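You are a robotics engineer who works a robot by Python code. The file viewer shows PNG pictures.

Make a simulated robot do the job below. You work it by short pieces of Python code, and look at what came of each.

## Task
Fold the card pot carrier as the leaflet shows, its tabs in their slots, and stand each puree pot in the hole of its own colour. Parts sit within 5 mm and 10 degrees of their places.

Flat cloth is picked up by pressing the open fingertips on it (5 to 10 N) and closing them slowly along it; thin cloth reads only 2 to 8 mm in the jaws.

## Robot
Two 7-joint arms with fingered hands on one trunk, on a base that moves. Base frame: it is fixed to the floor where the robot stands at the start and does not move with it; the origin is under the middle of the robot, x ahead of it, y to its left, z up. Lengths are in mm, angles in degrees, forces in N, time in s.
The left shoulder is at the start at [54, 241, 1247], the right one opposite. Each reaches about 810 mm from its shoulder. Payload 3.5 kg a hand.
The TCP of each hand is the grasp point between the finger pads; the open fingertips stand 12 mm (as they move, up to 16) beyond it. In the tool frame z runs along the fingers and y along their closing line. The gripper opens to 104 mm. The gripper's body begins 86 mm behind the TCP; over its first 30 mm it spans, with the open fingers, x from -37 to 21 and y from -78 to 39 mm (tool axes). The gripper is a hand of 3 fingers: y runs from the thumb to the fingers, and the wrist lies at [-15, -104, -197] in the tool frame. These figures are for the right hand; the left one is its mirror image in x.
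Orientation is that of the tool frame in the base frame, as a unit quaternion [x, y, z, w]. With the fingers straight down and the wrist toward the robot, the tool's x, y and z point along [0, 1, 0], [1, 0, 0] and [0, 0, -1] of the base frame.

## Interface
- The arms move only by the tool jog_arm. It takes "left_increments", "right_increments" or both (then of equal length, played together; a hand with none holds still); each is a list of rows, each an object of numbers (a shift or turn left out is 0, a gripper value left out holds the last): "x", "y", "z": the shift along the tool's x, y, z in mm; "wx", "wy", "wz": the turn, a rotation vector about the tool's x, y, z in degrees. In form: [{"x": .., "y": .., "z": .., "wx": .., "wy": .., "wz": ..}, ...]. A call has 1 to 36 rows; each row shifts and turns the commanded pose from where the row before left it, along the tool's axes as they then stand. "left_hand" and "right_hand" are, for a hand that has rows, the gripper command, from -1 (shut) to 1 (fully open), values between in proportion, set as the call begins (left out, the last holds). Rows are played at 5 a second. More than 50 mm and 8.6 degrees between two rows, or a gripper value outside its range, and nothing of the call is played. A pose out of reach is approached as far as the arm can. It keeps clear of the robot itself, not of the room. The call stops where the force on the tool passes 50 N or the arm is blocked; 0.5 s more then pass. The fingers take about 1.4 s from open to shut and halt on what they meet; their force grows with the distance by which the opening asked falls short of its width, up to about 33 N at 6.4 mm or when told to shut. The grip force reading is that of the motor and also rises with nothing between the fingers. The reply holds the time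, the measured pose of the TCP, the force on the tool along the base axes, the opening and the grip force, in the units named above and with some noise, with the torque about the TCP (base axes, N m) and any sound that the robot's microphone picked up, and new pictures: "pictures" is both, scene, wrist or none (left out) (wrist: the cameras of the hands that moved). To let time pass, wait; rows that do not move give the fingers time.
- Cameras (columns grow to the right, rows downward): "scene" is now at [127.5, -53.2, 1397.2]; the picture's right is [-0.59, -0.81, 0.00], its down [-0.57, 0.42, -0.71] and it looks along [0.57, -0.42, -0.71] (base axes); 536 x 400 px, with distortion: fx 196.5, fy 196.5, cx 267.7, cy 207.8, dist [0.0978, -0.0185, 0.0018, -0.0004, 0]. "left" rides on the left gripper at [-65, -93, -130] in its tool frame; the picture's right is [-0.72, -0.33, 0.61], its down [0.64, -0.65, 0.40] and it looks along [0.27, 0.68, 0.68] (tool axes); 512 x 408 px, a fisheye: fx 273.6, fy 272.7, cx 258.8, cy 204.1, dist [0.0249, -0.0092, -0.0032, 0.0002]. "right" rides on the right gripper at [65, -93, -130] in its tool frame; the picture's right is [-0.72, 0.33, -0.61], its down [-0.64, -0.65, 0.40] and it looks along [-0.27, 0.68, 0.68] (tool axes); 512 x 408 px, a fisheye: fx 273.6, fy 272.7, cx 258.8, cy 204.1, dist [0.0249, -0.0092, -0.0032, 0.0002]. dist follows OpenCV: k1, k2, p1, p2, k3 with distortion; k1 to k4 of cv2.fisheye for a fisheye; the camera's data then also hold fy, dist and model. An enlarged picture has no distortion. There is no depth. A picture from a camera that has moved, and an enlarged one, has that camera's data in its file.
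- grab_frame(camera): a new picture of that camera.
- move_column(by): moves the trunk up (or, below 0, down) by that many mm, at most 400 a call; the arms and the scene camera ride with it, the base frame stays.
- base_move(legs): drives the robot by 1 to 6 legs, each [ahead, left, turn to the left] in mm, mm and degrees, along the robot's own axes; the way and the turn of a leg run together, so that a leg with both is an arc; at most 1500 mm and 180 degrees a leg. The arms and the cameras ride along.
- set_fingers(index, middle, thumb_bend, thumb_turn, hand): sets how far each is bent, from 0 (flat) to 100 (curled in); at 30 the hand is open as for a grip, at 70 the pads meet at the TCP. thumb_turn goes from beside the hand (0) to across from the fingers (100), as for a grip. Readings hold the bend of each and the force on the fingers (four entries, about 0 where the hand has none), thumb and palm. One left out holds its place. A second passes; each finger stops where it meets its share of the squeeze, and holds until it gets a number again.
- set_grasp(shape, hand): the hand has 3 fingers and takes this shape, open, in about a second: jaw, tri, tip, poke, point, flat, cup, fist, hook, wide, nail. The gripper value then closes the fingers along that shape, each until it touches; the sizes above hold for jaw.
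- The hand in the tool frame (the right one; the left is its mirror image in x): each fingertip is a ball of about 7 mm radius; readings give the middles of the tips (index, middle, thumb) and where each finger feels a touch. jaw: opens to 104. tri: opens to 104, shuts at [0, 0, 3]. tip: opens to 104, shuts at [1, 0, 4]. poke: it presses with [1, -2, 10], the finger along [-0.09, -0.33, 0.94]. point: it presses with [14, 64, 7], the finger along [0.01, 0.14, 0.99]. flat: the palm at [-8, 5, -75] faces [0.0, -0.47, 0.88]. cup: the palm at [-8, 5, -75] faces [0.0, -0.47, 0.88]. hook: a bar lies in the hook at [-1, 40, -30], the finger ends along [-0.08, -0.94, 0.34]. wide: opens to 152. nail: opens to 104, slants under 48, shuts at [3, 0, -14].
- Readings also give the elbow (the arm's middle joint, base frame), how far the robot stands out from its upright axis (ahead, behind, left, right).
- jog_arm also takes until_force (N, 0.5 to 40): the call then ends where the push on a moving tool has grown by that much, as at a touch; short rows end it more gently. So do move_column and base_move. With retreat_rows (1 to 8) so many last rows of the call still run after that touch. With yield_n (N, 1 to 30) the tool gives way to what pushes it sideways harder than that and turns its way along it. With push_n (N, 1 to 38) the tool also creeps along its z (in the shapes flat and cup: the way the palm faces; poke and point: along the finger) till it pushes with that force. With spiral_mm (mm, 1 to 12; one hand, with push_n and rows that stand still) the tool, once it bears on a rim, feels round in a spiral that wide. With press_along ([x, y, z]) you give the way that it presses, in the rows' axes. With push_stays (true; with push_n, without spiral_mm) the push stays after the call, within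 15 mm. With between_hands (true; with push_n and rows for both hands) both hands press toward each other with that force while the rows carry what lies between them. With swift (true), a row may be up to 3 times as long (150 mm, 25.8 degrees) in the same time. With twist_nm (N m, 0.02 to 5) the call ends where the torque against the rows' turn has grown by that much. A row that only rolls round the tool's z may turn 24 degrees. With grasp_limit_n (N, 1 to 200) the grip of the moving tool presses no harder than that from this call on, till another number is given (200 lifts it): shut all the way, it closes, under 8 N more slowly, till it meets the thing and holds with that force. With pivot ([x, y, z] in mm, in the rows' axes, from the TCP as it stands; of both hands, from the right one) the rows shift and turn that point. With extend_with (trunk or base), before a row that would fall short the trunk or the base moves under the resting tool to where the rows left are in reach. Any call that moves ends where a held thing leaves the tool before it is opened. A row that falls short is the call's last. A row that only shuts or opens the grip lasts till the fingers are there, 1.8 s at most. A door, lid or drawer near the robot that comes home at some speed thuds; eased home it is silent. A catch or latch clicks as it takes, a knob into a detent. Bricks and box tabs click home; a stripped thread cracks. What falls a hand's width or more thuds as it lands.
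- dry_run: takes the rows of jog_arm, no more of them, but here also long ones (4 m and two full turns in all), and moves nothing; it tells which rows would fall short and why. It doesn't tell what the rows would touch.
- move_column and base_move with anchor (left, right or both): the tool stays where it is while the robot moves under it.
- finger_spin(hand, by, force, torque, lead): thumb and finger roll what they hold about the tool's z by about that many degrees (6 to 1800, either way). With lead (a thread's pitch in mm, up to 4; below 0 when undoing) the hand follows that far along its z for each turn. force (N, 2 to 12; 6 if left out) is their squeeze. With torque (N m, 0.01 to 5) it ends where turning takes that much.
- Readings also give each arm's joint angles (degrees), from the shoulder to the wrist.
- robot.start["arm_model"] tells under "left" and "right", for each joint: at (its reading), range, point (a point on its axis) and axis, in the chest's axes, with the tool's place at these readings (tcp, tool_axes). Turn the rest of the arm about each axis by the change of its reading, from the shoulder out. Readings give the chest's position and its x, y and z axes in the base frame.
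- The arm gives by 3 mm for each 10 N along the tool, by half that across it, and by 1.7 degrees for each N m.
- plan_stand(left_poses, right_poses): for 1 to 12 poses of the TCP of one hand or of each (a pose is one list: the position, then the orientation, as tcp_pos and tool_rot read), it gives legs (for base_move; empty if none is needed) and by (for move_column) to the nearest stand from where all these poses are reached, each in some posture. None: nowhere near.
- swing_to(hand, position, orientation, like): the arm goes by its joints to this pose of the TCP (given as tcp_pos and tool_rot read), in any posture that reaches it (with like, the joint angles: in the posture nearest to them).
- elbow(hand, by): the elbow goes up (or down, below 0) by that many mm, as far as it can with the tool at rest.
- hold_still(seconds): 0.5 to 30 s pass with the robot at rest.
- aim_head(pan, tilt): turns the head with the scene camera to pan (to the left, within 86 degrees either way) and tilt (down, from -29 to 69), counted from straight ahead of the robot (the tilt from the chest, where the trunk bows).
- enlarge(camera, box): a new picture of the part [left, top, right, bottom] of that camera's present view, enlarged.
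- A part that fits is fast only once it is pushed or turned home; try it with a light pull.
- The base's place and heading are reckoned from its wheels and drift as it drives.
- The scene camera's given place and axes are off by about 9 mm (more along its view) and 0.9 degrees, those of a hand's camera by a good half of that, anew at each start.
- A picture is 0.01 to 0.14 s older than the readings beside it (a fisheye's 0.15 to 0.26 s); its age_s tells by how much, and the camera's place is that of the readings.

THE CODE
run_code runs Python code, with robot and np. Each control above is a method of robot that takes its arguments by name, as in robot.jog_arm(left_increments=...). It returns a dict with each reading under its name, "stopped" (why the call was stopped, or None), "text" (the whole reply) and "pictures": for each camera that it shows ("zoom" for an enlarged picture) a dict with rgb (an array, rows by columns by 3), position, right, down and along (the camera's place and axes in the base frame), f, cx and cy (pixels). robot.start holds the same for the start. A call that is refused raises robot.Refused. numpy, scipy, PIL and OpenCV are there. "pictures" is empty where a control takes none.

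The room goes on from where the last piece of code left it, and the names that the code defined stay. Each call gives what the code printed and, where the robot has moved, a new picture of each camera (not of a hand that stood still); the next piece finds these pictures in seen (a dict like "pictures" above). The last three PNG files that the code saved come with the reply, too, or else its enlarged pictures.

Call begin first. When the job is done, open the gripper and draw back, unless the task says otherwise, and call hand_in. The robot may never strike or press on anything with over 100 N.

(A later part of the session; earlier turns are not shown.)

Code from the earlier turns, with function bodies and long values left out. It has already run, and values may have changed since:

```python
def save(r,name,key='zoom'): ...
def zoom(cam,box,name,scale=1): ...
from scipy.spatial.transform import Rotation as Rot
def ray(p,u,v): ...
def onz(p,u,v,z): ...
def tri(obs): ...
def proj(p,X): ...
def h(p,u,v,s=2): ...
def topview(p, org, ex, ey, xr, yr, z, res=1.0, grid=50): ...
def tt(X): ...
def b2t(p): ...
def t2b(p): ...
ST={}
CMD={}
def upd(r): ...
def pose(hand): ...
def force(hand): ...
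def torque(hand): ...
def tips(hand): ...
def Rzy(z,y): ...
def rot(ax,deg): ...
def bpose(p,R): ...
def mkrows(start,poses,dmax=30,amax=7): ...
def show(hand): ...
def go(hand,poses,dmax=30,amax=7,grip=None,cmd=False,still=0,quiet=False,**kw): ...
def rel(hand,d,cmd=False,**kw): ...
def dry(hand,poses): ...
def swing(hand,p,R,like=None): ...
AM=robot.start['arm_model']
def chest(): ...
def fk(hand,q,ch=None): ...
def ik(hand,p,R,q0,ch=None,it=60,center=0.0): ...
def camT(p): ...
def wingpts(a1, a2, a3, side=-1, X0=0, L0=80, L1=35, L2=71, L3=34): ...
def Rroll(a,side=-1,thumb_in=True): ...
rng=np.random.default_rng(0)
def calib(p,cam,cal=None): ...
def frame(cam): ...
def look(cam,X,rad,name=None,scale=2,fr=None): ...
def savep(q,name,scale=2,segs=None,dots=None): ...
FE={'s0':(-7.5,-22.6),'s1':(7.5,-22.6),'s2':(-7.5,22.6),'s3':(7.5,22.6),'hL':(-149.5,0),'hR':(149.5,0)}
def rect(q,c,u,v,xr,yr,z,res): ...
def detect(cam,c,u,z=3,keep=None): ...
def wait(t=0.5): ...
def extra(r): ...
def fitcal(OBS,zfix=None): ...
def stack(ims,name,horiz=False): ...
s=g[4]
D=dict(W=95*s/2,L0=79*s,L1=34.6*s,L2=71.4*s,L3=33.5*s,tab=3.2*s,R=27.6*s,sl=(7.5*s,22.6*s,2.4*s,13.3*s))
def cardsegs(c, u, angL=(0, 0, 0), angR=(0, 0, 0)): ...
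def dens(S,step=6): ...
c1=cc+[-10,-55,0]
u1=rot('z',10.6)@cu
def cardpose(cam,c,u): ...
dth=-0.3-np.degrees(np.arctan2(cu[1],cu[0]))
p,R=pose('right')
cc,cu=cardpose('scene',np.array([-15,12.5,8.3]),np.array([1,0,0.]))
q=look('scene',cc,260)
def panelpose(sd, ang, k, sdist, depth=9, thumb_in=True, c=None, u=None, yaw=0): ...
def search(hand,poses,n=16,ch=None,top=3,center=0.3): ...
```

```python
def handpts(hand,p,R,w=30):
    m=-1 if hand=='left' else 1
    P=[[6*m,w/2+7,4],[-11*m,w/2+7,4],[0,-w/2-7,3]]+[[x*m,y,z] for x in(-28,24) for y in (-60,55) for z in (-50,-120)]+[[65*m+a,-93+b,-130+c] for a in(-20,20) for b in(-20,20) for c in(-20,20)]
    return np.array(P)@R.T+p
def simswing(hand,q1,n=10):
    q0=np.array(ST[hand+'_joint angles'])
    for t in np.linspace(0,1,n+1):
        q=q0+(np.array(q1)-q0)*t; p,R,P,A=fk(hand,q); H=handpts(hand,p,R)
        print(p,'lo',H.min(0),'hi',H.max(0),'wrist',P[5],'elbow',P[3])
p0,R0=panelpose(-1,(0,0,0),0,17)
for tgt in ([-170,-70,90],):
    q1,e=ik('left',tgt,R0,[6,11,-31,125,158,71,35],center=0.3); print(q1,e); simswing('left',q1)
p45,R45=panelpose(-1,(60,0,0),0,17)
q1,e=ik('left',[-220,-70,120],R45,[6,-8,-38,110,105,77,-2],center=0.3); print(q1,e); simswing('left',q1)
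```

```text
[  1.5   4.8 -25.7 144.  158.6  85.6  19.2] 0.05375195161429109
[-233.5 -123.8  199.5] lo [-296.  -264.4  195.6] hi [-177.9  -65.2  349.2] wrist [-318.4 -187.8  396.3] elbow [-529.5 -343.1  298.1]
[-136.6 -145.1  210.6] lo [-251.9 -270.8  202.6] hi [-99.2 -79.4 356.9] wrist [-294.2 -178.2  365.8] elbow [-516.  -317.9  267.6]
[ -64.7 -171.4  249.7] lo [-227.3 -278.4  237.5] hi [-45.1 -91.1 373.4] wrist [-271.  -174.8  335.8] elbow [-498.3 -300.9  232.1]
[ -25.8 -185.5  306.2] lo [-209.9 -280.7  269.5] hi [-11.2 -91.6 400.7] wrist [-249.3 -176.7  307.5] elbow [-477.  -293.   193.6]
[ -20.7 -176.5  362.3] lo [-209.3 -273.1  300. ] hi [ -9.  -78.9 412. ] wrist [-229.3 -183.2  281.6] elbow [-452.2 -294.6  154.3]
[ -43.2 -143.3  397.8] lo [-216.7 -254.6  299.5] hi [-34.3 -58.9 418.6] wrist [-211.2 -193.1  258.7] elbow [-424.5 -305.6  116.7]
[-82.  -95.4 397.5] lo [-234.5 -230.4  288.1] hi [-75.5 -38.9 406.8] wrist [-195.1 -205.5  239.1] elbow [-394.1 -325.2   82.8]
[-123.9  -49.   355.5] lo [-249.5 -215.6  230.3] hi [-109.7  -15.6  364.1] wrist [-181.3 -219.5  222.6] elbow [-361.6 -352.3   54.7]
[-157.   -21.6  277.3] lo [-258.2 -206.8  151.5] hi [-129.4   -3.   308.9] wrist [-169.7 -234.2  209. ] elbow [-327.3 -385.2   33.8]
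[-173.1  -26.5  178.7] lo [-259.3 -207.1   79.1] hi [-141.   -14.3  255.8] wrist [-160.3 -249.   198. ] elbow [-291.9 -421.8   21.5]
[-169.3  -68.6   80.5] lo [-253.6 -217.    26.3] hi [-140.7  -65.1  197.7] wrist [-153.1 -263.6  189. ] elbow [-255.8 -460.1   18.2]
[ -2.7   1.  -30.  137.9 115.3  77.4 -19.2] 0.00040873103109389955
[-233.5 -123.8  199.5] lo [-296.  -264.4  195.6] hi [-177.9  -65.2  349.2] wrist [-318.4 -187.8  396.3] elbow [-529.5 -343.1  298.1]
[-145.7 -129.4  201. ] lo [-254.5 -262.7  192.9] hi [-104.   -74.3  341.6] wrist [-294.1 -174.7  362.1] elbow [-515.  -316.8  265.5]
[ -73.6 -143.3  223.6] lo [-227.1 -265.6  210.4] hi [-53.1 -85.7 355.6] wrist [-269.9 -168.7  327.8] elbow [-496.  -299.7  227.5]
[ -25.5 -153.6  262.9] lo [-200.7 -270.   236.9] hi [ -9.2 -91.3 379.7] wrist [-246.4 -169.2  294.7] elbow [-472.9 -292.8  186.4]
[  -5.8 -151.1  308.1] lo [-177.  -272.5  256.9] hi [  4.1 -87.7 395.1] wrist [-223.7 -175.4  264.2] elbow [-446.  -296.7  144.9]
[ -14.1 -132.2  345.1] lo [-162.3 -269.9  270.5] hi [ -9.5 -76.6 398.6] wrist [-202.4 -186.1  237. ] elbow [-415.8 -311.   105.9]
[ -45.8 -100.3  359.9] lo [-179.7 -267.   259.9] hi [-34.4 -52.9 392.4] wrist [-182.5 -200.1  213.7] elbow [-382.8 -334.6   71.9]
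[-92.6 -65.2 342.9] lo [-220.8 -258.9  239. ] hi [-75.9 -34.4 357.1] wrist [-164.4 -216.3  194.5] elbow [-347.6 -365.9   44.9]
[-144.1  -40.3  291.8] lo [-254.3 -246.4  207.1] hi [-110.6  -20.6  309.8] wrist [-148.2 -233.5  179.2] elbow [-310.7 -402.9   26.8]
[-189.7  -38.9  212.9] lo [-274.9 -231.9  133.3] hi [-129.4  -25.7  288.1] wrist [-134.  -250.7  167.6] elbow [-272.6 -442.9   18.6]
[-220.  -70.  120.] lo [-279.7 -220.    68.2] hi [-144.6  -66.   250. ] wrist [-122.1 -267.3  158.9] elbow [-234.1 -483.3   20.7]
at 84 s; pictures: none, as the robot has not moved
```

```python
r=rel('right',[0,0,25],dmax=5)
Rp=rot('y',1.3)@Rzy([0,0,-1],[-1,0,0])
r=go('right',([cc[0]+72,25,45],Rp),grip=0.0,still=5); print(tips('right'))
r=rel('right',[0,0,-35],dmax=2,until_force=2)
p,R=pose('right'); r=go('right',[(p,R)],push_n=6,still=6); print(tips('right'))
r=go('left',[pose('left')],grip=-0.45,still=5)
r=swing('left',[-220,-70,120],R45,like=q1); wait(); show('left');show('right'); print(ST['left_fingertips'])
```

```text
right p [-13.7   4.9  40.2] z [-0.028, -0.005, -1.0] y [-0.997, 0.075, 0.027] F [-1.1  1.2  1. ] M [0.02, 0.04, -0.01] w 102.1 ff [0.1, 0.1, 0.0, 0.1, 0.1, 0.1] q [83.0, 18.0, -79.0, 78.0, 94.0, -58.0, -35.0]
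  > left_mean force: [-0.07, 0.08, -0.07]
  > right_mean force: [0.03, 0.06, 0.2]
right p [55.4 22.  44.3] z [-0.021, 0.004, -1.0] y [-1.0, 0.003, 0.021] F [ 0.1 -0.3 -1. ] M [-0.02, 0.02, -0.01] w 51.4 ff [0.1, 0.0, 0.0, 0.0, 0.0, 0.1] q [82.0, 25.0, -75.0, 75.0, 100.0, -65.0, -50.0]
[[22.5 15.6 40.6]
 [21.9 33.6 40.5]
 [88.9 21.3 40.7]]
STOPPED: stopped in row 15 (right hand): the force on the tool changed by as much as was asked; the commanded pose now lies on the row's line, as far along as the tool got
  > right_touch: [-, -, [3.9, -37.6, 12.1]]
  > stopped in row 15 (right hand): the force on the tool changed by as much as was asked; the commanded pose now lies on the row's line, as far along as the tool got
right p [54.2 25.2 21.7] z [-0.021, 0.004, -1.0] y [-1.0, 0.003, 0.021] F [ 0.5 -0.1  0.6] M [-0.02, -0.02, -0.03] w 51.9 ff [0.0, 0.2, 0.0, 0.0, 0.5, 0.1] q [81.0, 24.0, -77.0, 72.0, 100.0, -63.0, -52.0]
  > left_mean force: [-0.05, 0.08, -0.11]
  > right_mean force: [-0.55, -0.67, 5.21]
  > right_touch: [-, -, [4.3, -38.5, 11.9]]
right p [53.8 25.4 21.2] z [-0.02, 0.006, -1.0] y [-1.0, 0.003, 0.02] F [ 0.6 -0.3  8.3] M [-0.04, -0.3, -0.04] w 52.1 ff [0.0, 0.1, 0.1, 0.0, 7.4, 0.0] q [81.0, 24.0, -77.0, 72.0, 100.0, -63.0, -52.0]
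[[20.9 19.  17.4]
 [20.3 37.1 17.3]
 [87.3 24.8 17.6]]
  > left_mean force: [0.13, 0.12, 0.12]
  > right_mean force: [-1.08, -0.97, 7.52]
  > right_touch: [-, -, [4.2, -38.5, 12.0]]
left p [-233.4 -123.2  200.9] z [0.004, 0.005, -1.0] y [0.705, 0.709, 0.006] F [-0.1 -0.2 -0.1] M [0.01, -0.01, 0.0] w 28.9 ff [0.1, 0.1, 0.1, 0.0, 0.0, 0.1] q [73.0, 77.0, -41.0, 136.0, 92.0, -73.0, 15.0]
Traceback (most recent call last):
  File "code26", line 8, in <module>
    r=swing('left',[-220,-70,120],R45,like=q1); wait(); show('left');show('right'); print(ST['left_fingertips'])
Refused: it found no way there; nothing moved
at 97 s; pictures: scene, right, left
```

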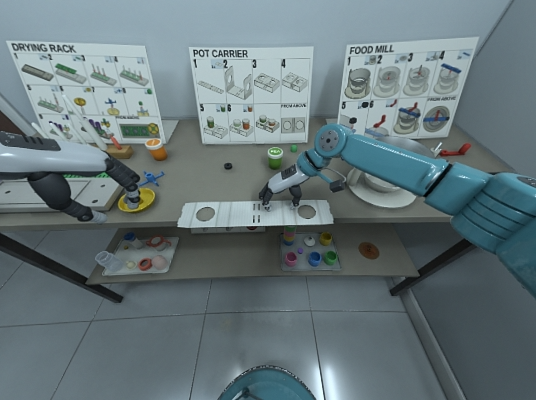

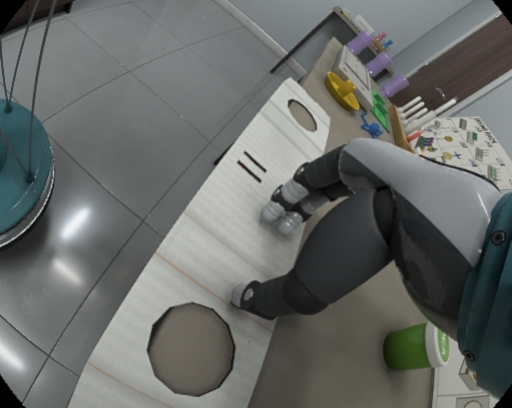

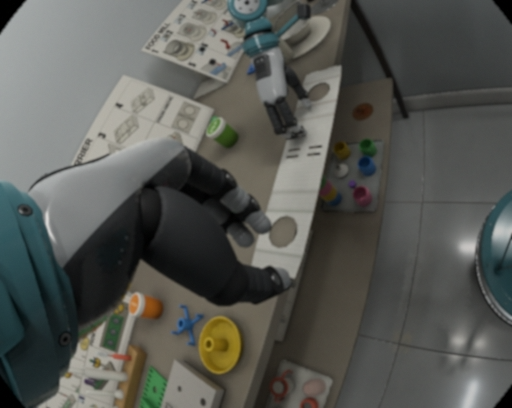

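```python
p,R=pose('right'); r=go('right',[(p,rot('y',-1.8)@R)],amax=0.4,push_n=6,still=5); print(tips('right'))
def swingq(hand,q1,n=3):
    q0=np.array(ST[hand+'_joint angles'])
    for i in range(1,n+1):
        q=q0+(np.array(q1)-q0)*i/n; p,R,_,_=fk(hand,q); swing(hand,p,R,like=q)
swingq('left',q1,3); wait(); show('right'); print(ST['left_fingertips'])
```

```text
> left_mean force: [0.23, 0.0, 0.07]
  > right_mean force: [-0.44, -0.43, 5.83]
  > right_touch: [[9.6, 34.0, 12.1], [-6.2, 31.9, 11.9], -]
right p [53.1 25.4 20.2] z [0.001, 0.004, -1.0] y [-1.0, 0.005, -0.001] F [ 1.2 -0.6  5. ] M [0.01, 0.12, 0.01] w 52.5 ff [3.1, 1.9, 0.0, 0.0, 0.2, 0.0] q [82.0, 23.0, -77.0, 72.0, 99.0, -63.0, -51.0]
[[21.4 20.  16.2]
 [19.8 37.1 15.6]
 [87.6 25.3 17.4]]
  > right_touch: [[9.3, 35.1, 12.1], [-6.3, 31.7, 11.6], [3.4, -37.7, 12.9]]
left p [ -16.3 -154.1  279. ] z [0.879, -0.101, -0.466] y [0.454, 0.478, 0.752] F [-0.4  0.2  0.3] M [-0.03, 0.01, -0.03] w 28.5 ff [0.0, 0.1, 0.1, 0.0, 0.0, 0.0] q [89.0, 64.0, -85.0, 137.0, 40.0, 6.0, 70.0]
Traceback (most recent call last):
  File "code27", line 7, in <module>
    swingq('left',q1,3); wait(); show('right'); print(ST['left_fingertips'])
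    ~~~~~~^^^^^^^^^^^^^
  File "code27", line 6, in swingq
    q=q0+(np.array(q1)-q0)*i/n; p,R,_,_=fk(hand,q); swing(hand,p,R,like=q)
                                                    ~~~~~^^^^^^^^^^^^^^^^^
Refused: it found no way there; nothing moved
at 102 s; pictures: scene, left
```

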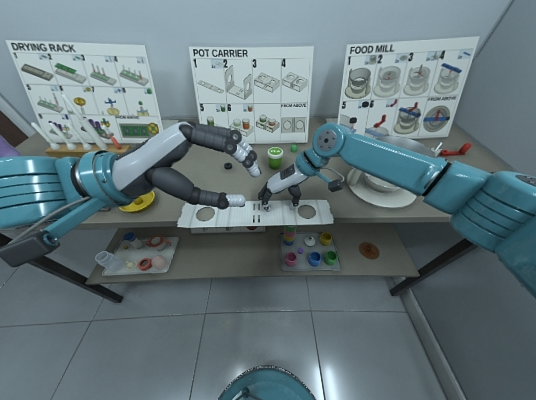

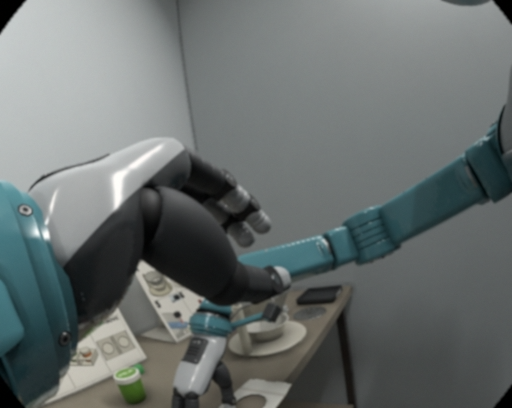

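```python
def simjog(hand,poses,q=None,step=3,center=0.0,start=None):
    q=np.array(ST[hand+'_joint angles'] if q is None else q,float); p,R=start or pose(hand)
    rows,_=mkrows((p,R),poses,25,7)
    for i,w in enumerate(rows):
        p=p+R@np.array([w['x'],w['y'],w['z']]); R=R@Rot.from_rotvec(np.radians([w['wx'],w['wy'],w['wz']])).as_matrix()
        q,e=ik(hand,p,R,q,it=20,center=center)
        if i%step==0 or i==len(rows)-1: print(i,p,np.round(q),round(e,3),fk(hand,q)[2][3])
    return q
p90,R90=panelpose(-1,(90,0,0),0,17)
p150,R150=panelpose(-1,(150,0,0),0,17)
for tg in ([([-150,-60,150],R90)],[([-150,-60,100],R150)],[([-150,-60,100],R150),([-120,-60,60],R90),(p0+[0,-35,0],R0)]):
    simjog('left',tg,step=5); dry('left',tg)
print(robot.elbow.__doc__)
```

```text
0 [ -23.7 -148.9  271.8] [ 64.  64. -62. 139.  44.   0.  62.] 0.0 [-499.  -298.7  236. ]
5 [ -60.9 -122.8  236. ] [  0.  30. -18. 144.  20. -14.  56.] 0.098 [-385.7 -455.    53. ]
10 [-98.  -96.6 200.2] [-20. -10. -17. 141.   3.  -4.  48.] 0.0 [-186.4 -567.8   52.1]
15 [-135.1  -70.5  164.3] [-21. -23. -25. 130.  66.  27. -22.] 0.104 [-116.3 -563.2   74.8]
17 [-150.  -60.  150.] [-11. -23. -30. 124.  75.  51. -27.] 0.001 [-113.4 -517.8   57.7]
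left hand would fall short: row 1, 2 (row 1: joint 4 at its end (1 is at the shoulder); short by 26.0 mm and 16.0 degrees; another posture of the arm reaches the last pose; with extend_with the robot looks for a place from which the rows are in reach)
left fingertips at the last pose, as now bent (base frame): [[417.0, -215.0, 970.0], [417.0, -215.0, 953.0], [399.0, -255.0, 964.0]]
0 [ -25.2 -147.9  267.1] [ 65.  64. -63. 140.  42.  -1.  60.] 0.0 [-500.7 -299.6  239.7]
5 [ -69.8 -116.5  207.4] [ -1.  35. -19. 144.   7. -11.  48.] 0.054 [-409.6 -456.1   67.4]
10 [-114.3  -85.1  147.7] [-19.  -5. -12. 130. -12.  15.  31.] 0.0 [-214.7 -562.6   45.3]
14 [-150.  -60.  100.] [-14. -23.  -6. 108.   2.  42.   5.] 0.008 [-123.9 -531.6   57.3]
left hand would fall short: row 1 (row 1: joint 4 at its end (1 is at the shoulder); short by 73.0 mm and 31.0 degrees; another posture of the arm reaches the last pose; with extend_with the robot looks for a place from which the rows are in reach)
left fingertips at the last pose, as now bent (base frame): [[411.0, -229.0, 935.0], [417.0, -216.0, 927.0], [403.0, -244.0, 894.0]]
0 [ -25.2 -147.9  267.1] [ 65.  64. -63. 140.  42.  -1.  60.] 0.0 [-500.7 -299.6  239.7]
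5 [ -69.8 -116.5  207.4] [ -1.  35. -19. 144.   7. -11.  48.] 0.054 [-409.6 -456.1   67.4]
10 [-114.3  -85.1  147.7] [-19.  -5. -12. 130. -12.  15.  31.] 0.0 [-214.7 -562.6   45.3]
15 [-146.7  -60.    95.6] [-14. -23.  -9. 107.  10.  43.   2.] 0.005 [-122.6 -530.7   57.6]
20 [-130.   -60.    73.3] [-13. -23. -21. 104.  45.  51.  -4.] 0.002 [-117.4 -523.4   57.5]
25 [-118.5  -59.9   51.8] [-11. -23. -28. 108.  74.  56.  -2.] 0.001 [-114.2 -518.5   57.5]
30 [-114.8  -59.5   31.4] [-12. -23. -28. 117. 105.  56.   1.] 0.001 [-114.2 -522.1   58.7]
35 [-111.1  -59.2   11. ] [-13. -22. -22. 126. 141.  54.   3.] 0.0 [-121.6 -528.1   57.2]
36 [-110.4  -59.1    6.9] [-13. -21. -20. 127. 148.  54.   4.] 0.0 [-126.9 -528.7   55. ]
left hand would fall short: row 1 (row 1: joint 4 at its end (1 is at the shoulder); short by 73.0 mm and 31.0 degrees; another posture of the arm reaches the last pose; with extend_with the robot looks for a place from which the rows are in reach)
left fingertips at the last pose, as now bent (base frame): [[396.0, -265.0, 800.0], [389.0, -280.0, 800.0], [393.0, -270.0, 844.0]]
None
at 102 s; pictures: scene
```

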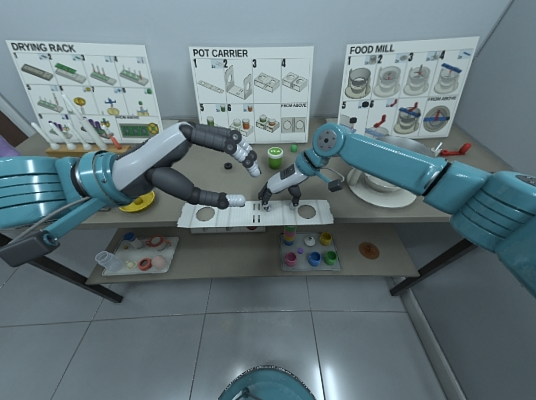

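```python
r=rel('right',[0,0,20],dmax=5)
r=go('right',([120,-20,110],Rzy([0,0,-1],[-1,0.8,0])))
wait(); cc,cu=cardpose('scene',cc,cu)
r=upd(robot.base_move(legs=[[-80,0,0]])); extra(r)
r=upd(robot.move_column(by=-30)); extra(r)
wait(); print(chest(),ST['robot x, y, heading']); show('left'); show('right')
c2_,u2_=cardpose('scene',cc,cu)
```

```text
right p [54.7 24.4 36.9] z [0.009, 0.006, -1.0] y [-1.0, 0.005, -0.009] F [-0.1 -0.9  0.8] M [-0.04, 0.02, 0.02] w 51.7 ff [0.1, 0.0, 0.0, 0.0, 0.0, 0.0] q [83.0, 24.0, -77.0, 74.0, 99.0, -65.0, -49.0]
right p [119.9 -19.6 110.9] z [-0.002, -0.002, -1.0] y [-0.779, 0.627, 0.001] F [ 0.5 -0.2  0.2] M [0.0, -0.01, 0.01] w 51.7 ff [0.1, 0.0, 0.1, 0.0, 0.0, 0.0] q [89.0, 46.0, -78.0, 111.0, 76.0, -60.0, 13.0]
scene [('s0', [-24.0, -9.3]), ('hL', [-162.1, 12.9]), ('hR', [129.7, 13.4])]
card [-16.5  12.9] 0.08 6
(array([  -3.1, -532.6,  294. ]), array([[ 0. , -1. ,  0. ],
       [ 1. ,  0. ,  0.2],
       [-0.2,  0. ,  1. ]])) [-157.9, -145.0, -24.8]
left p [ -17.1 -236.2  248.2] z [0.877, -0.102, -0.469] y [0.456, 0.482, 0.748] F [ 0.2 -0.5 -0.2] M [-0.04, 0.02, -0.01] w 28.5 ff [0.1, 0.1, 0.0, 0.0, 0.0, 0.0] q [88.0, 65.0, -82.0, 139.0, 36.0, 5.0, 74.0]
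right p [ 117.1 -101.1   81.1] z [-0.002, -0.002, -1.0] y [-0.783, 0.623, 0.001] F [-0.4  0.6  0.3] M [0.01, -0.03, 0.02] w 51.7 ff [0.0, 0.1, 0.1, 0.0, 0.0, 0.1] q [73.0, 42.0, -55.0, 114.0, 69.0, -74.0, 9.0]
scene [('hL', [-162.1, 12.6])]
card [-16.5  12.6] 0.0 1
at 108 s; pictures: scene, right, left, 242_zoom.png, 243_zoom.png, 244_zoom.png
```

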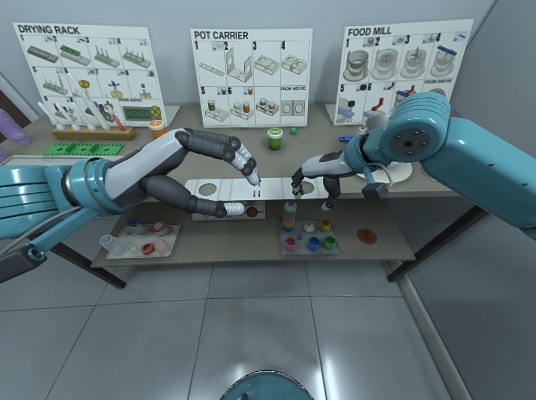

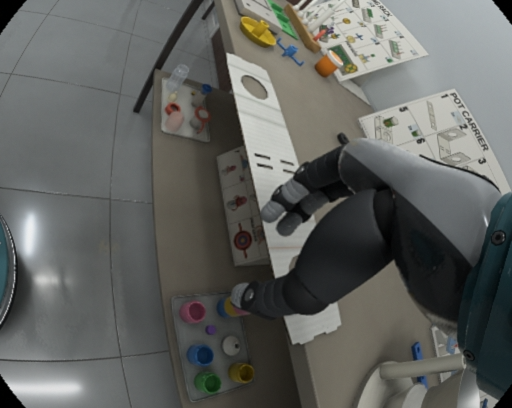

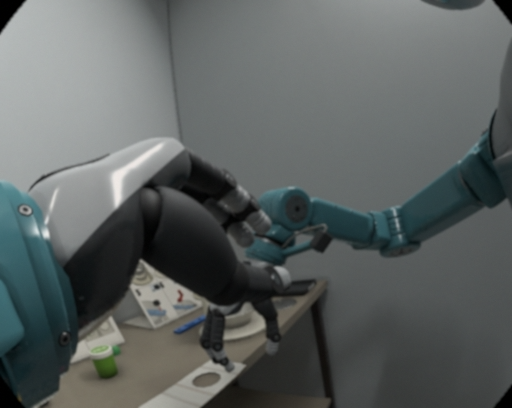

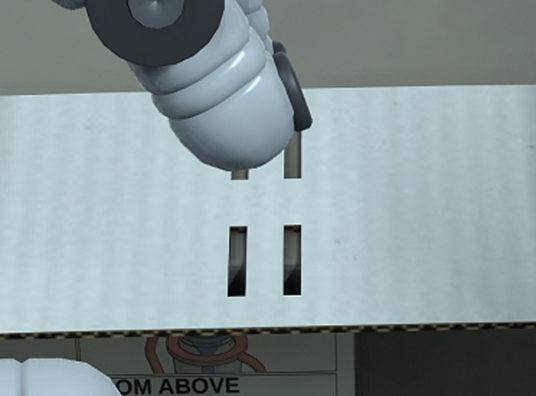

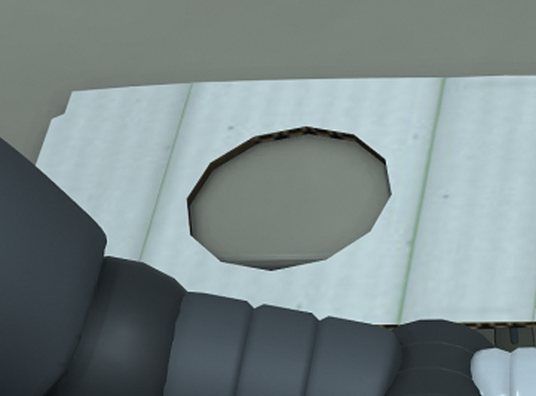

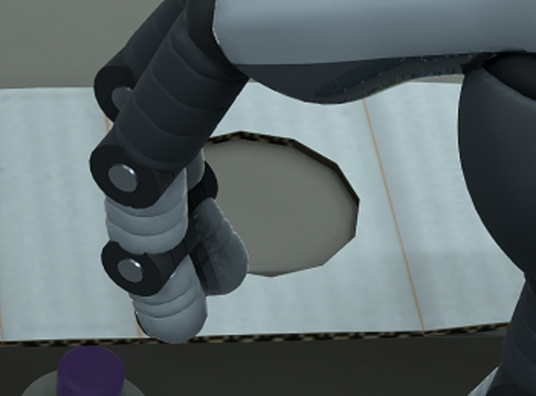

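```python
p0,R0=panelpose(-1,(0,0,0),0,17)
p,R=pose('left')
for tg in ([([-150,-80,130],R90)],[([-20,-150,200],R),([-130,-70,130],R150),([-130,-60,80],R90),(p0+[0,-35,0],R0)],[([-20,-150,200],R),([-130,-70,130],R90),(p0+[0,-35,0],R0)]):
    simjog('left',tg,step=5); dry('left',tg)
res=search('left',[panelpose(-1,a,0,17) for a in [(0,0,0),(30,0,0),(60,0,0),(90,0,0),(120,0,0)]])
```

```text
0 [ -24.5 -227.5  241.6] [ 63.  64. -60. 141.  38.  -1.  67.] 0.0 [-500.7 -374.3  202.8]
5 [ -61.4 -184.2  208.8] [  5.  31. -19. 144.  15. -14.  63.] 0.043 [-391.7 -511.    25.6]
10 [ -98.3 -140.8  176. ] [-12. -10. -16. 139.  -4.  -9.  56.] 0.0 [-183.9 -605.8    9.1]
15 [-135.2  -97.4  143.1] [-16. -23. -11. 126.  20.   8.  17.] 0.508 [-122.6 -617.7   34.2]
17 [-150.  -80.  130.] [  3. -23. -26. 118.  83.  54. -33.] 0.001 [-114.3 -530.2   16.3]
left hand would fall short: row 1 (row 1: joint 4 at its end (1 is at the shoulder); short by 24.0 mm and 14.0 degrees; another posture of the arm reaches the last pose; with extend_with the robot looks for a place from which the rows are in reach)
left fingertips at the last pose, as now bent (base frame): [[400.0, -207.0, 951.0], [400.0, -207.0, 934.0], [382.0, -247.0, 945.0]]
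0 [ -17.8 -214.7  236.2] [ 90.  63. -86. 134.  35.   8.  74.] 0.0 [-496.3 -345.2  255.5]
5 [ -34.7 -139.3  190.7] [ 64.  59. -66. 125.  41.   7.  53.] 0.0 [-483.7 -356.2  185.3]
10 [ -71.3 -112.7  167.3] [ 10.  24. -19. 132.  20. -11.  30.] 0.0 [-356.4 -490.9    9.2]
15 [-108.  -86.  144.] [ -3. -13. -12. 122.  -1.  10.  13.] 0.0 [-170.1 -562.9    0.8]
20 [-130.   -67.8  118.9] [  1. -23. -14. 106.  32.  37. -19.] 0.007 [-119.4 -540.3   15. ]
25 [-130.   -62.2   91.1] [  4. -23. -21. 104.  65.  51. -21.] 0.001 [-116.  -524.    15.1]
30 [-125.5  -59.9   63.1] [  7. -23. -25. 107.  93.  61. -15.] 0.001 [-114.2 -512.1   15.5]
35 [-117.9  -59.7   35. ] [  7. -23. -23. 114. 120.  65.  -5.] 0.001 [-114.9 -510.3   15.2]
40 [-110.3  -59.4    6.9] [  5. -23. -15. 120. 151.  63.   2.] 0.001 [-118.6 -517.9   13.6]
every row is in reach
left fingertips at the last pose, as now bent (base frame): [[397.0, -266.0, 801.0], [391.0, -281.0, 801.0], [394.0, -271.0, 845.0]]
0 [ -17.8 -214.7  236.2] [ 90.  63. -86. 134.  35.   8.  74.] 0.0 [-496.3 -345.2  255.5]
5 [ -32.2 -141.1  192.2] [ 64.  58. -68. 123.  45.  11.  55.] 0.0 [-481.1 -354.   182.7]
10 [ -62.8 -118.9  172.8] [  8.  18. -17. 131.  40. -11.  32.] 0.0 [-328.4 -502.9   -1. ]
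15 [-93.3 -96.7 153.3] [ -8. -23. -12. 128.  22.  -4.  25.] 0.0 [-122.4 -579.3   21.1]
20 [-123.9  -74.4  133.9] [  2. -23. -26. 116.  81.  48. -32.] 0.001 [-114.2 -534.8   16.8]
25 [-123.9  -66.7   92.1] [  8. -23. -28. 114. 100.  67. -19.] 0.001 [-112.7 -505.5   16.2]
30 [-116.4  -62.7   44.8] [  8. -23. -23. 118. 126.  68.  -5.] 0.001 [-114.7 -507.9   15.2]
34 [-110.3  -59.4    6.9] [  5. -23. -15. 120. 151.  63.   3.] 0.0 [-119.  -517.8   13.4]
every row is in reach
left fingertips at the last pose, as now bent (base frame): [[397.0, -266.0, 801.0], [390.0, -281.0, 801.0], [394.0, -271.0, 845.0]]
margin 6 jump 26
[[ 20  -2 -27 113 158  73  26]
 [ 20  -9 -30 105 132  76  10]
 [ 21 -11 -34  94 109  76   1]
 [ 22 -11 -37  83  89  76  -7]
 [ 24  -7 -39  73  72  76 -17]]
at 108 s; pictures: scene
```

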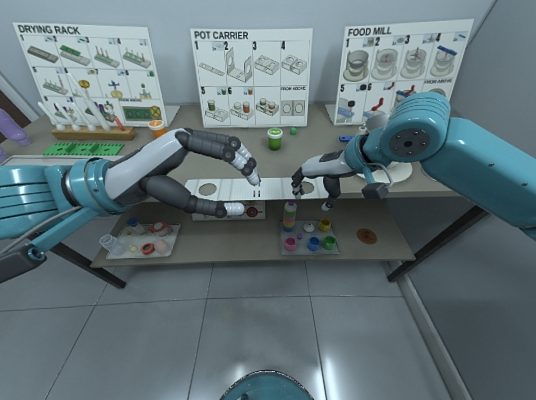

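```python
r=go('right',([170,-40,120],Rzy([0,0,-1],[-1,0.8,0])))
p,R=pose('left')
r=go('left',[([-20,-150,200],R),([-130,-70,130],R150)])
r=go('left',[([-130,-70,80],R90)])
r=go('left',[(p0+[0,-45,0],R0)]); wait(); show('left'); print(tips('left'))
wait(); cc,cu=cardpose('scene',cc,cu)
q=look('scene',p0,70); savep(q,'a.png',2,segs=cardsegs(cc,cu),dots=tips('left'));
q=look('right',p0,70); savep(q,'b.png',2,segs=cardsegs(cc,cu),dots=tips('left'));
q=look('left',p0,70); savep(q,'c.png',2,segs=cardsegs(cc,cu),dots=tips('left'));
```

```text
right p [173.6 -40.8 118.7] z [-0.006, -0.003, -1.0] y [-0.784, 0.621, 0.003] F [-0.5 -0.1 -0.4] M [-0.03, 0.02, 0.02] w 51.7 ff [0.0, 0.0, 0.1, 0.0, 0.0, 0.1] q [79.0, 42.0, -51.0, 97.0, 79.0, -77.0, -6.0]
left p [-131.7  -69.8  130.2] z [0.006, 1.0, 0.005] y [-0.499, -0.002, 0.867] F [ 0.1 -0.8 -0.8] M [0.03, 0.03, -0.02] w 28.5 ff [0.0, 0.0, 0.1, 0.1, 0.0, 0.1] q [34.0, 25.0, -64.0, 109.0, 89.0, 85.0, -57.0]
left p [-128.   -70.9   78. ] z [0.001, 1.0, -0.003] y [-1.0, 0.001, -0.006] F [ 0.6  0.1 -1. ] M [-0.04, -0.01, 0.01] w 28.5 ff [0.0, 0.0, 0.1, 0.0, 0.1, 0.0] q [28.0, 7.0, -54.0, 106.0, 105.0, 96.0, -18.0]
left p [-111.3  -68.3   10. ] z [-0.0, 1.0, -0.001] y [0.001, -0.001, -1.0] F [-0.3 -0.3 -0.7] M [-0.03, -0.01, 0.0] w 28.5 ff [0.0, 0.0, 0.1, 0.0, 0.0, 0.0] q [14.0, 0.0, -30.0, 122.0, 155.0, 76.0, 28.0]
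left p [-111.4  -68.4   10. ] z [0.0, 1.0, -0.001] y [-0.001, -0.001, -1.0] F [-0.3 -0.3  0.5] M [-0.04, -0.02, 0.01] w 28.5 ff [0.0, 0.0, 0.0, 0.0, 0.1, 0.0] q [14.0, 0.0, -30.0, 122.0, 155.0, 76.0, 27.0]
[[-117.2  -64.7  -10.9]
 [-100.8  -64.5  -11.1]
 [-112.1  -65.    33. ]]
scene [('s0', [-23.9, -8.8]), ('hL', [-162.0, 12.5]), ('hR', [129.8, 13.8])]
card [-16.3  13.1] 0.22 6
at 120 s; pictures: scene, right, left, a.png, b.png, c.png
```

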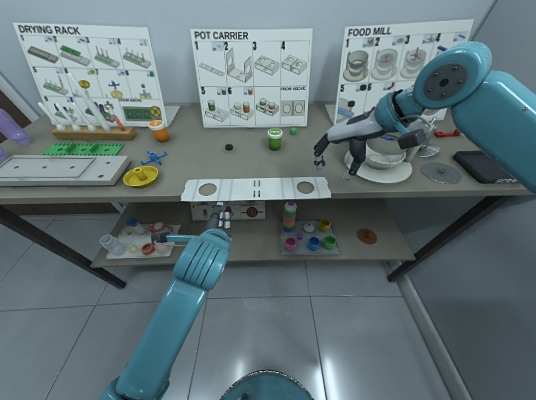

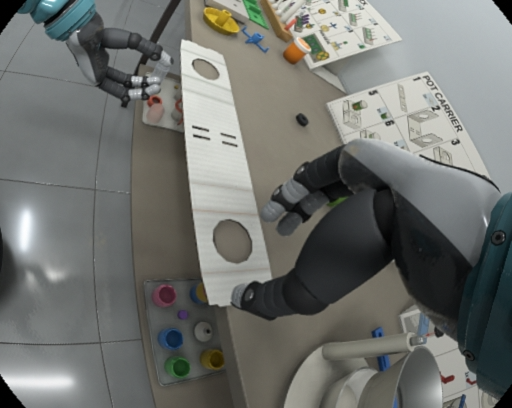

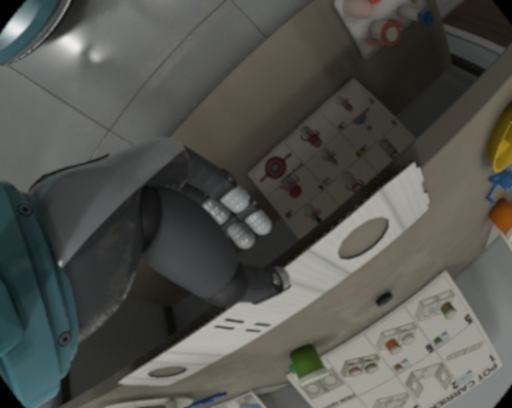

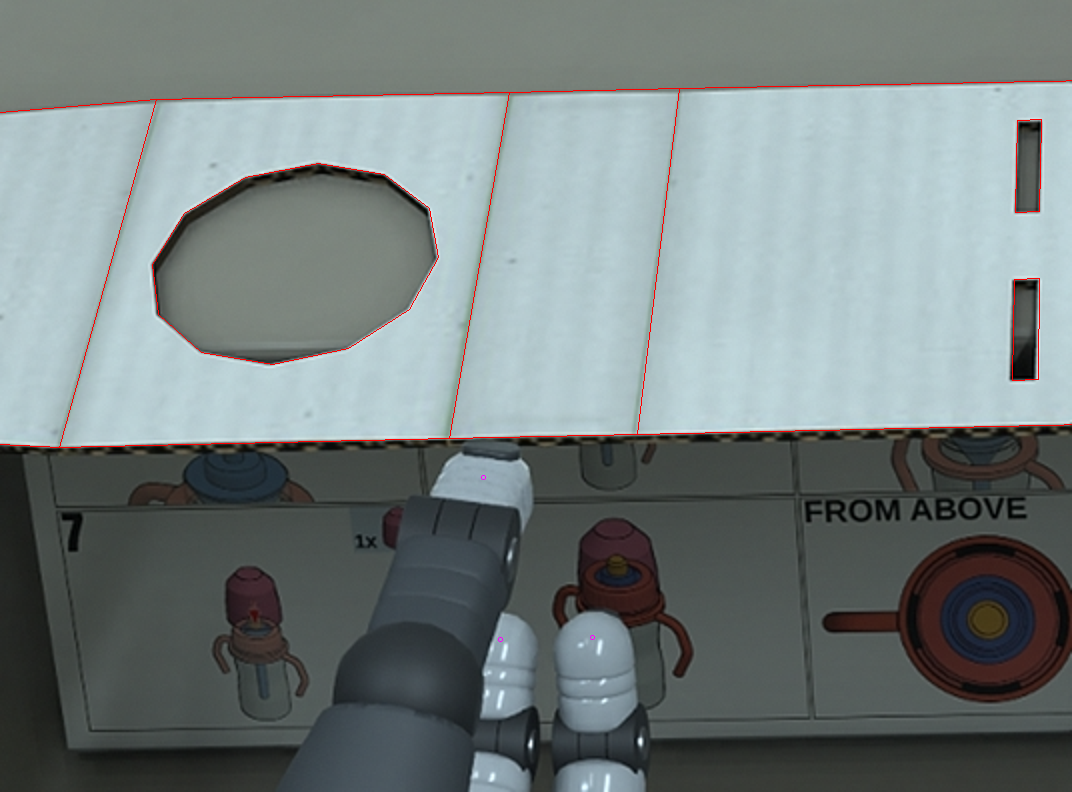

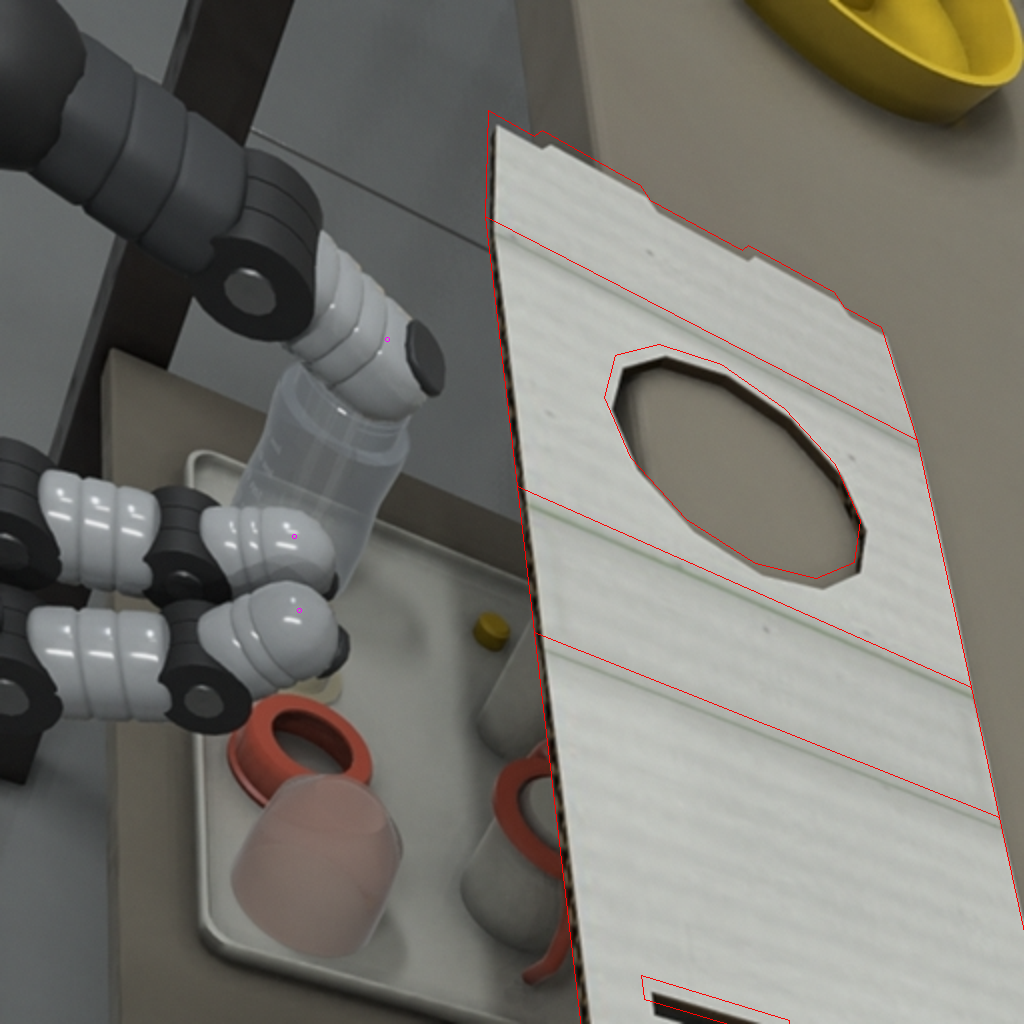

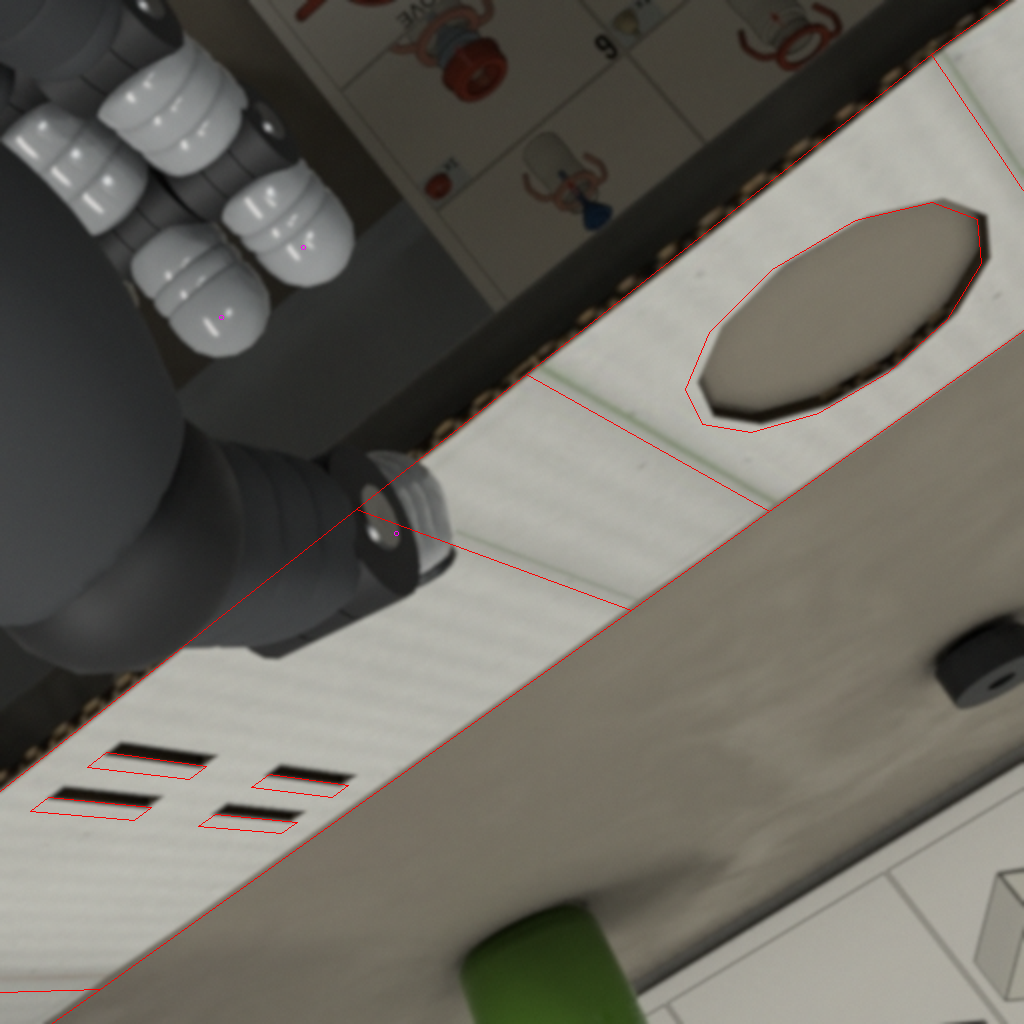

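```python
def sync(hand):
    wait(); CMD[hand]=pose(hand)
def mv(hand,poses,**kw): return go(hand,poses,cmd=True,**kw)
def mrel(hand,d,**kw): return rel(hand,d,cmd=True,**kw)
sync('right'); CMD['left']=pose('left')
Rh=Rzy([0,0,-1],[-0.85,0.52,0])
r=mv('right',[([cc[0]+72,22,60],Rh),([cc[0]+72,22,32],Rh)]); 
r=mrel('right',[0,0,-20],dmax=1.5,until_force=2)
r=go('right',[pose('right')],push_n=7,still=6); print(tips('right'))
p0,R0=panelpose(-1,(0,0,0),0,18,depth=7); print(p0)
r=mv('left',[(p0+[0,-20,0],R0)]); r=mv('left',[(p0,R0)],dmax=4,until_force=3); wait(); show('left'); print(tips('left'))
q=look('scene',p0,60); savep(q,'a.png',2,segs=cardsegs(cc,cu),dots=tips('left'));
q=look('right',p0,60); savep(q,'b.png',2,segs=cardsegs(cc,cu),dots=tips('left'));
q=look('left',p0,60); savep(q,'c.png',2,segs=cardsegs(cc,cu),dots=tips('left'));
```

```text
right p [54.8 23.9 30.1] z [0.008, 0.001, -1.0] y [-0.852, 0.524, -0.006] F [-0.2 -0.4 -0.1] M [-0.0, 0.03, -0.02] w 51.7 ff [0.1, 0.0, 0.0, 0.1, 0.0, 0.1] q [79.0, 18.0, -58.0, 69.0, 71.0, -67.0, -19.0]
STOPPED: stopped in row 11 (right hand): the force on the tool changed by as much as was asked; the commanded pose now lies on the row's line, as far along as the tool got
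  > right_touch: [-, [-7.4, 31.9, 12.0], -]
  > stopped in row 11 (right hand): the force on the tool changed by as much as was asked; the commanded pose now lies on the row's line, as far along as the tool got
right p [54.4 23.1 20.7] z [0.006, 0.006, -1.0] y [-0.851, 0.525, -0.003] F [ 0.7 -0.7  0.6] M [0.03, 0.01, 0.02] w 51.9 ff [0.4, 0.5, 0.0, 0.0, 0.1, 0.0] q [78.0, 17.0, -58.0, 69.0, 70.0, -66.0, -19.0]
  > left_mean force: [0.02, 0.0, 0.18]
  > right_mean force: [-0.97, -0.84, 6.36]
  > right_touch: [[10.1, 33.6, 11.2], -, [4.5, -37.8, 12.3]]
right p [53.5 23.6 19.7] z [0.0, 0.006, -1.0] y [-0.851, 0.525, 0.003] F [ 1.2 -0.1  7.3] M [-0.0, 0.08, 0.03] w 51.9 ff [5.2, 0.1, 0.0, 0.0, 1.6, 0.0] q [77.0, 17.0, -58.0, 69.0, 70.0, -66.0, -20.0]
[[23.4 35.7 15.5]
 [31.9 49.7 16.3]
 [82.9  5.4 16.9]]
[-111.1  -26.5    6.9]
  > right_touch: [[9.8, 35.1, 11.9], -, [4.6, -36.6, 11.5]]
left p [-109.6  -48.6    8.1] z [0.0, 1.0, -0.001] y [-0.001, -0.001, -1.0] F [-0.1  0.4  0.6] M [0.03, -0.01, 0.0] w 28.5 ff [0.0, 0.0, 0.1, 0.1, 0.1, 0.0] q [17.0, -1.0, -29.0, 117.0, 156.0, 74.0, 27.0]
  > right_touch: [[9.3, 31.9, 12.3], -, [3.9, -32.1, 12.0]]
left p [-109.8  -27.7    5.9] z [0.0, 1.0, -0.001] y [-0.001, -0.001, -1.0] F [ 1.1 -0.1  0.6] M [0.02, 0.01, 0.02] w 28.5 ff [0.0, 0.1, 0.0, 0.0, 0.0, 0.0] q [20.0, -1.0, -28.0, 114.0, 158.0, 73.0, 27.0]
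left p [-109.9  -27.6    5.8] z [0.001, 1.0, -0.002] y [-0.002, -0.002, -1.0] F [ 0.6  0.1 -0.4] M [0.0, 0.0, -0.05] w 28.5 ff [0.0, 0.1, 0.0, 0.0, 0.0, 0.1] q [20.0, -1.0, -28.0, 114.0, 158.0, 73.0, 27.0]
[[-115.7  -23.9  -15.1]
 [ -99.3  -23.7  -15.3]
 [-110.5  -24.2   28.8]]
at 130 s; pictures: scene, right, left, a.png, b.png, c.png
```

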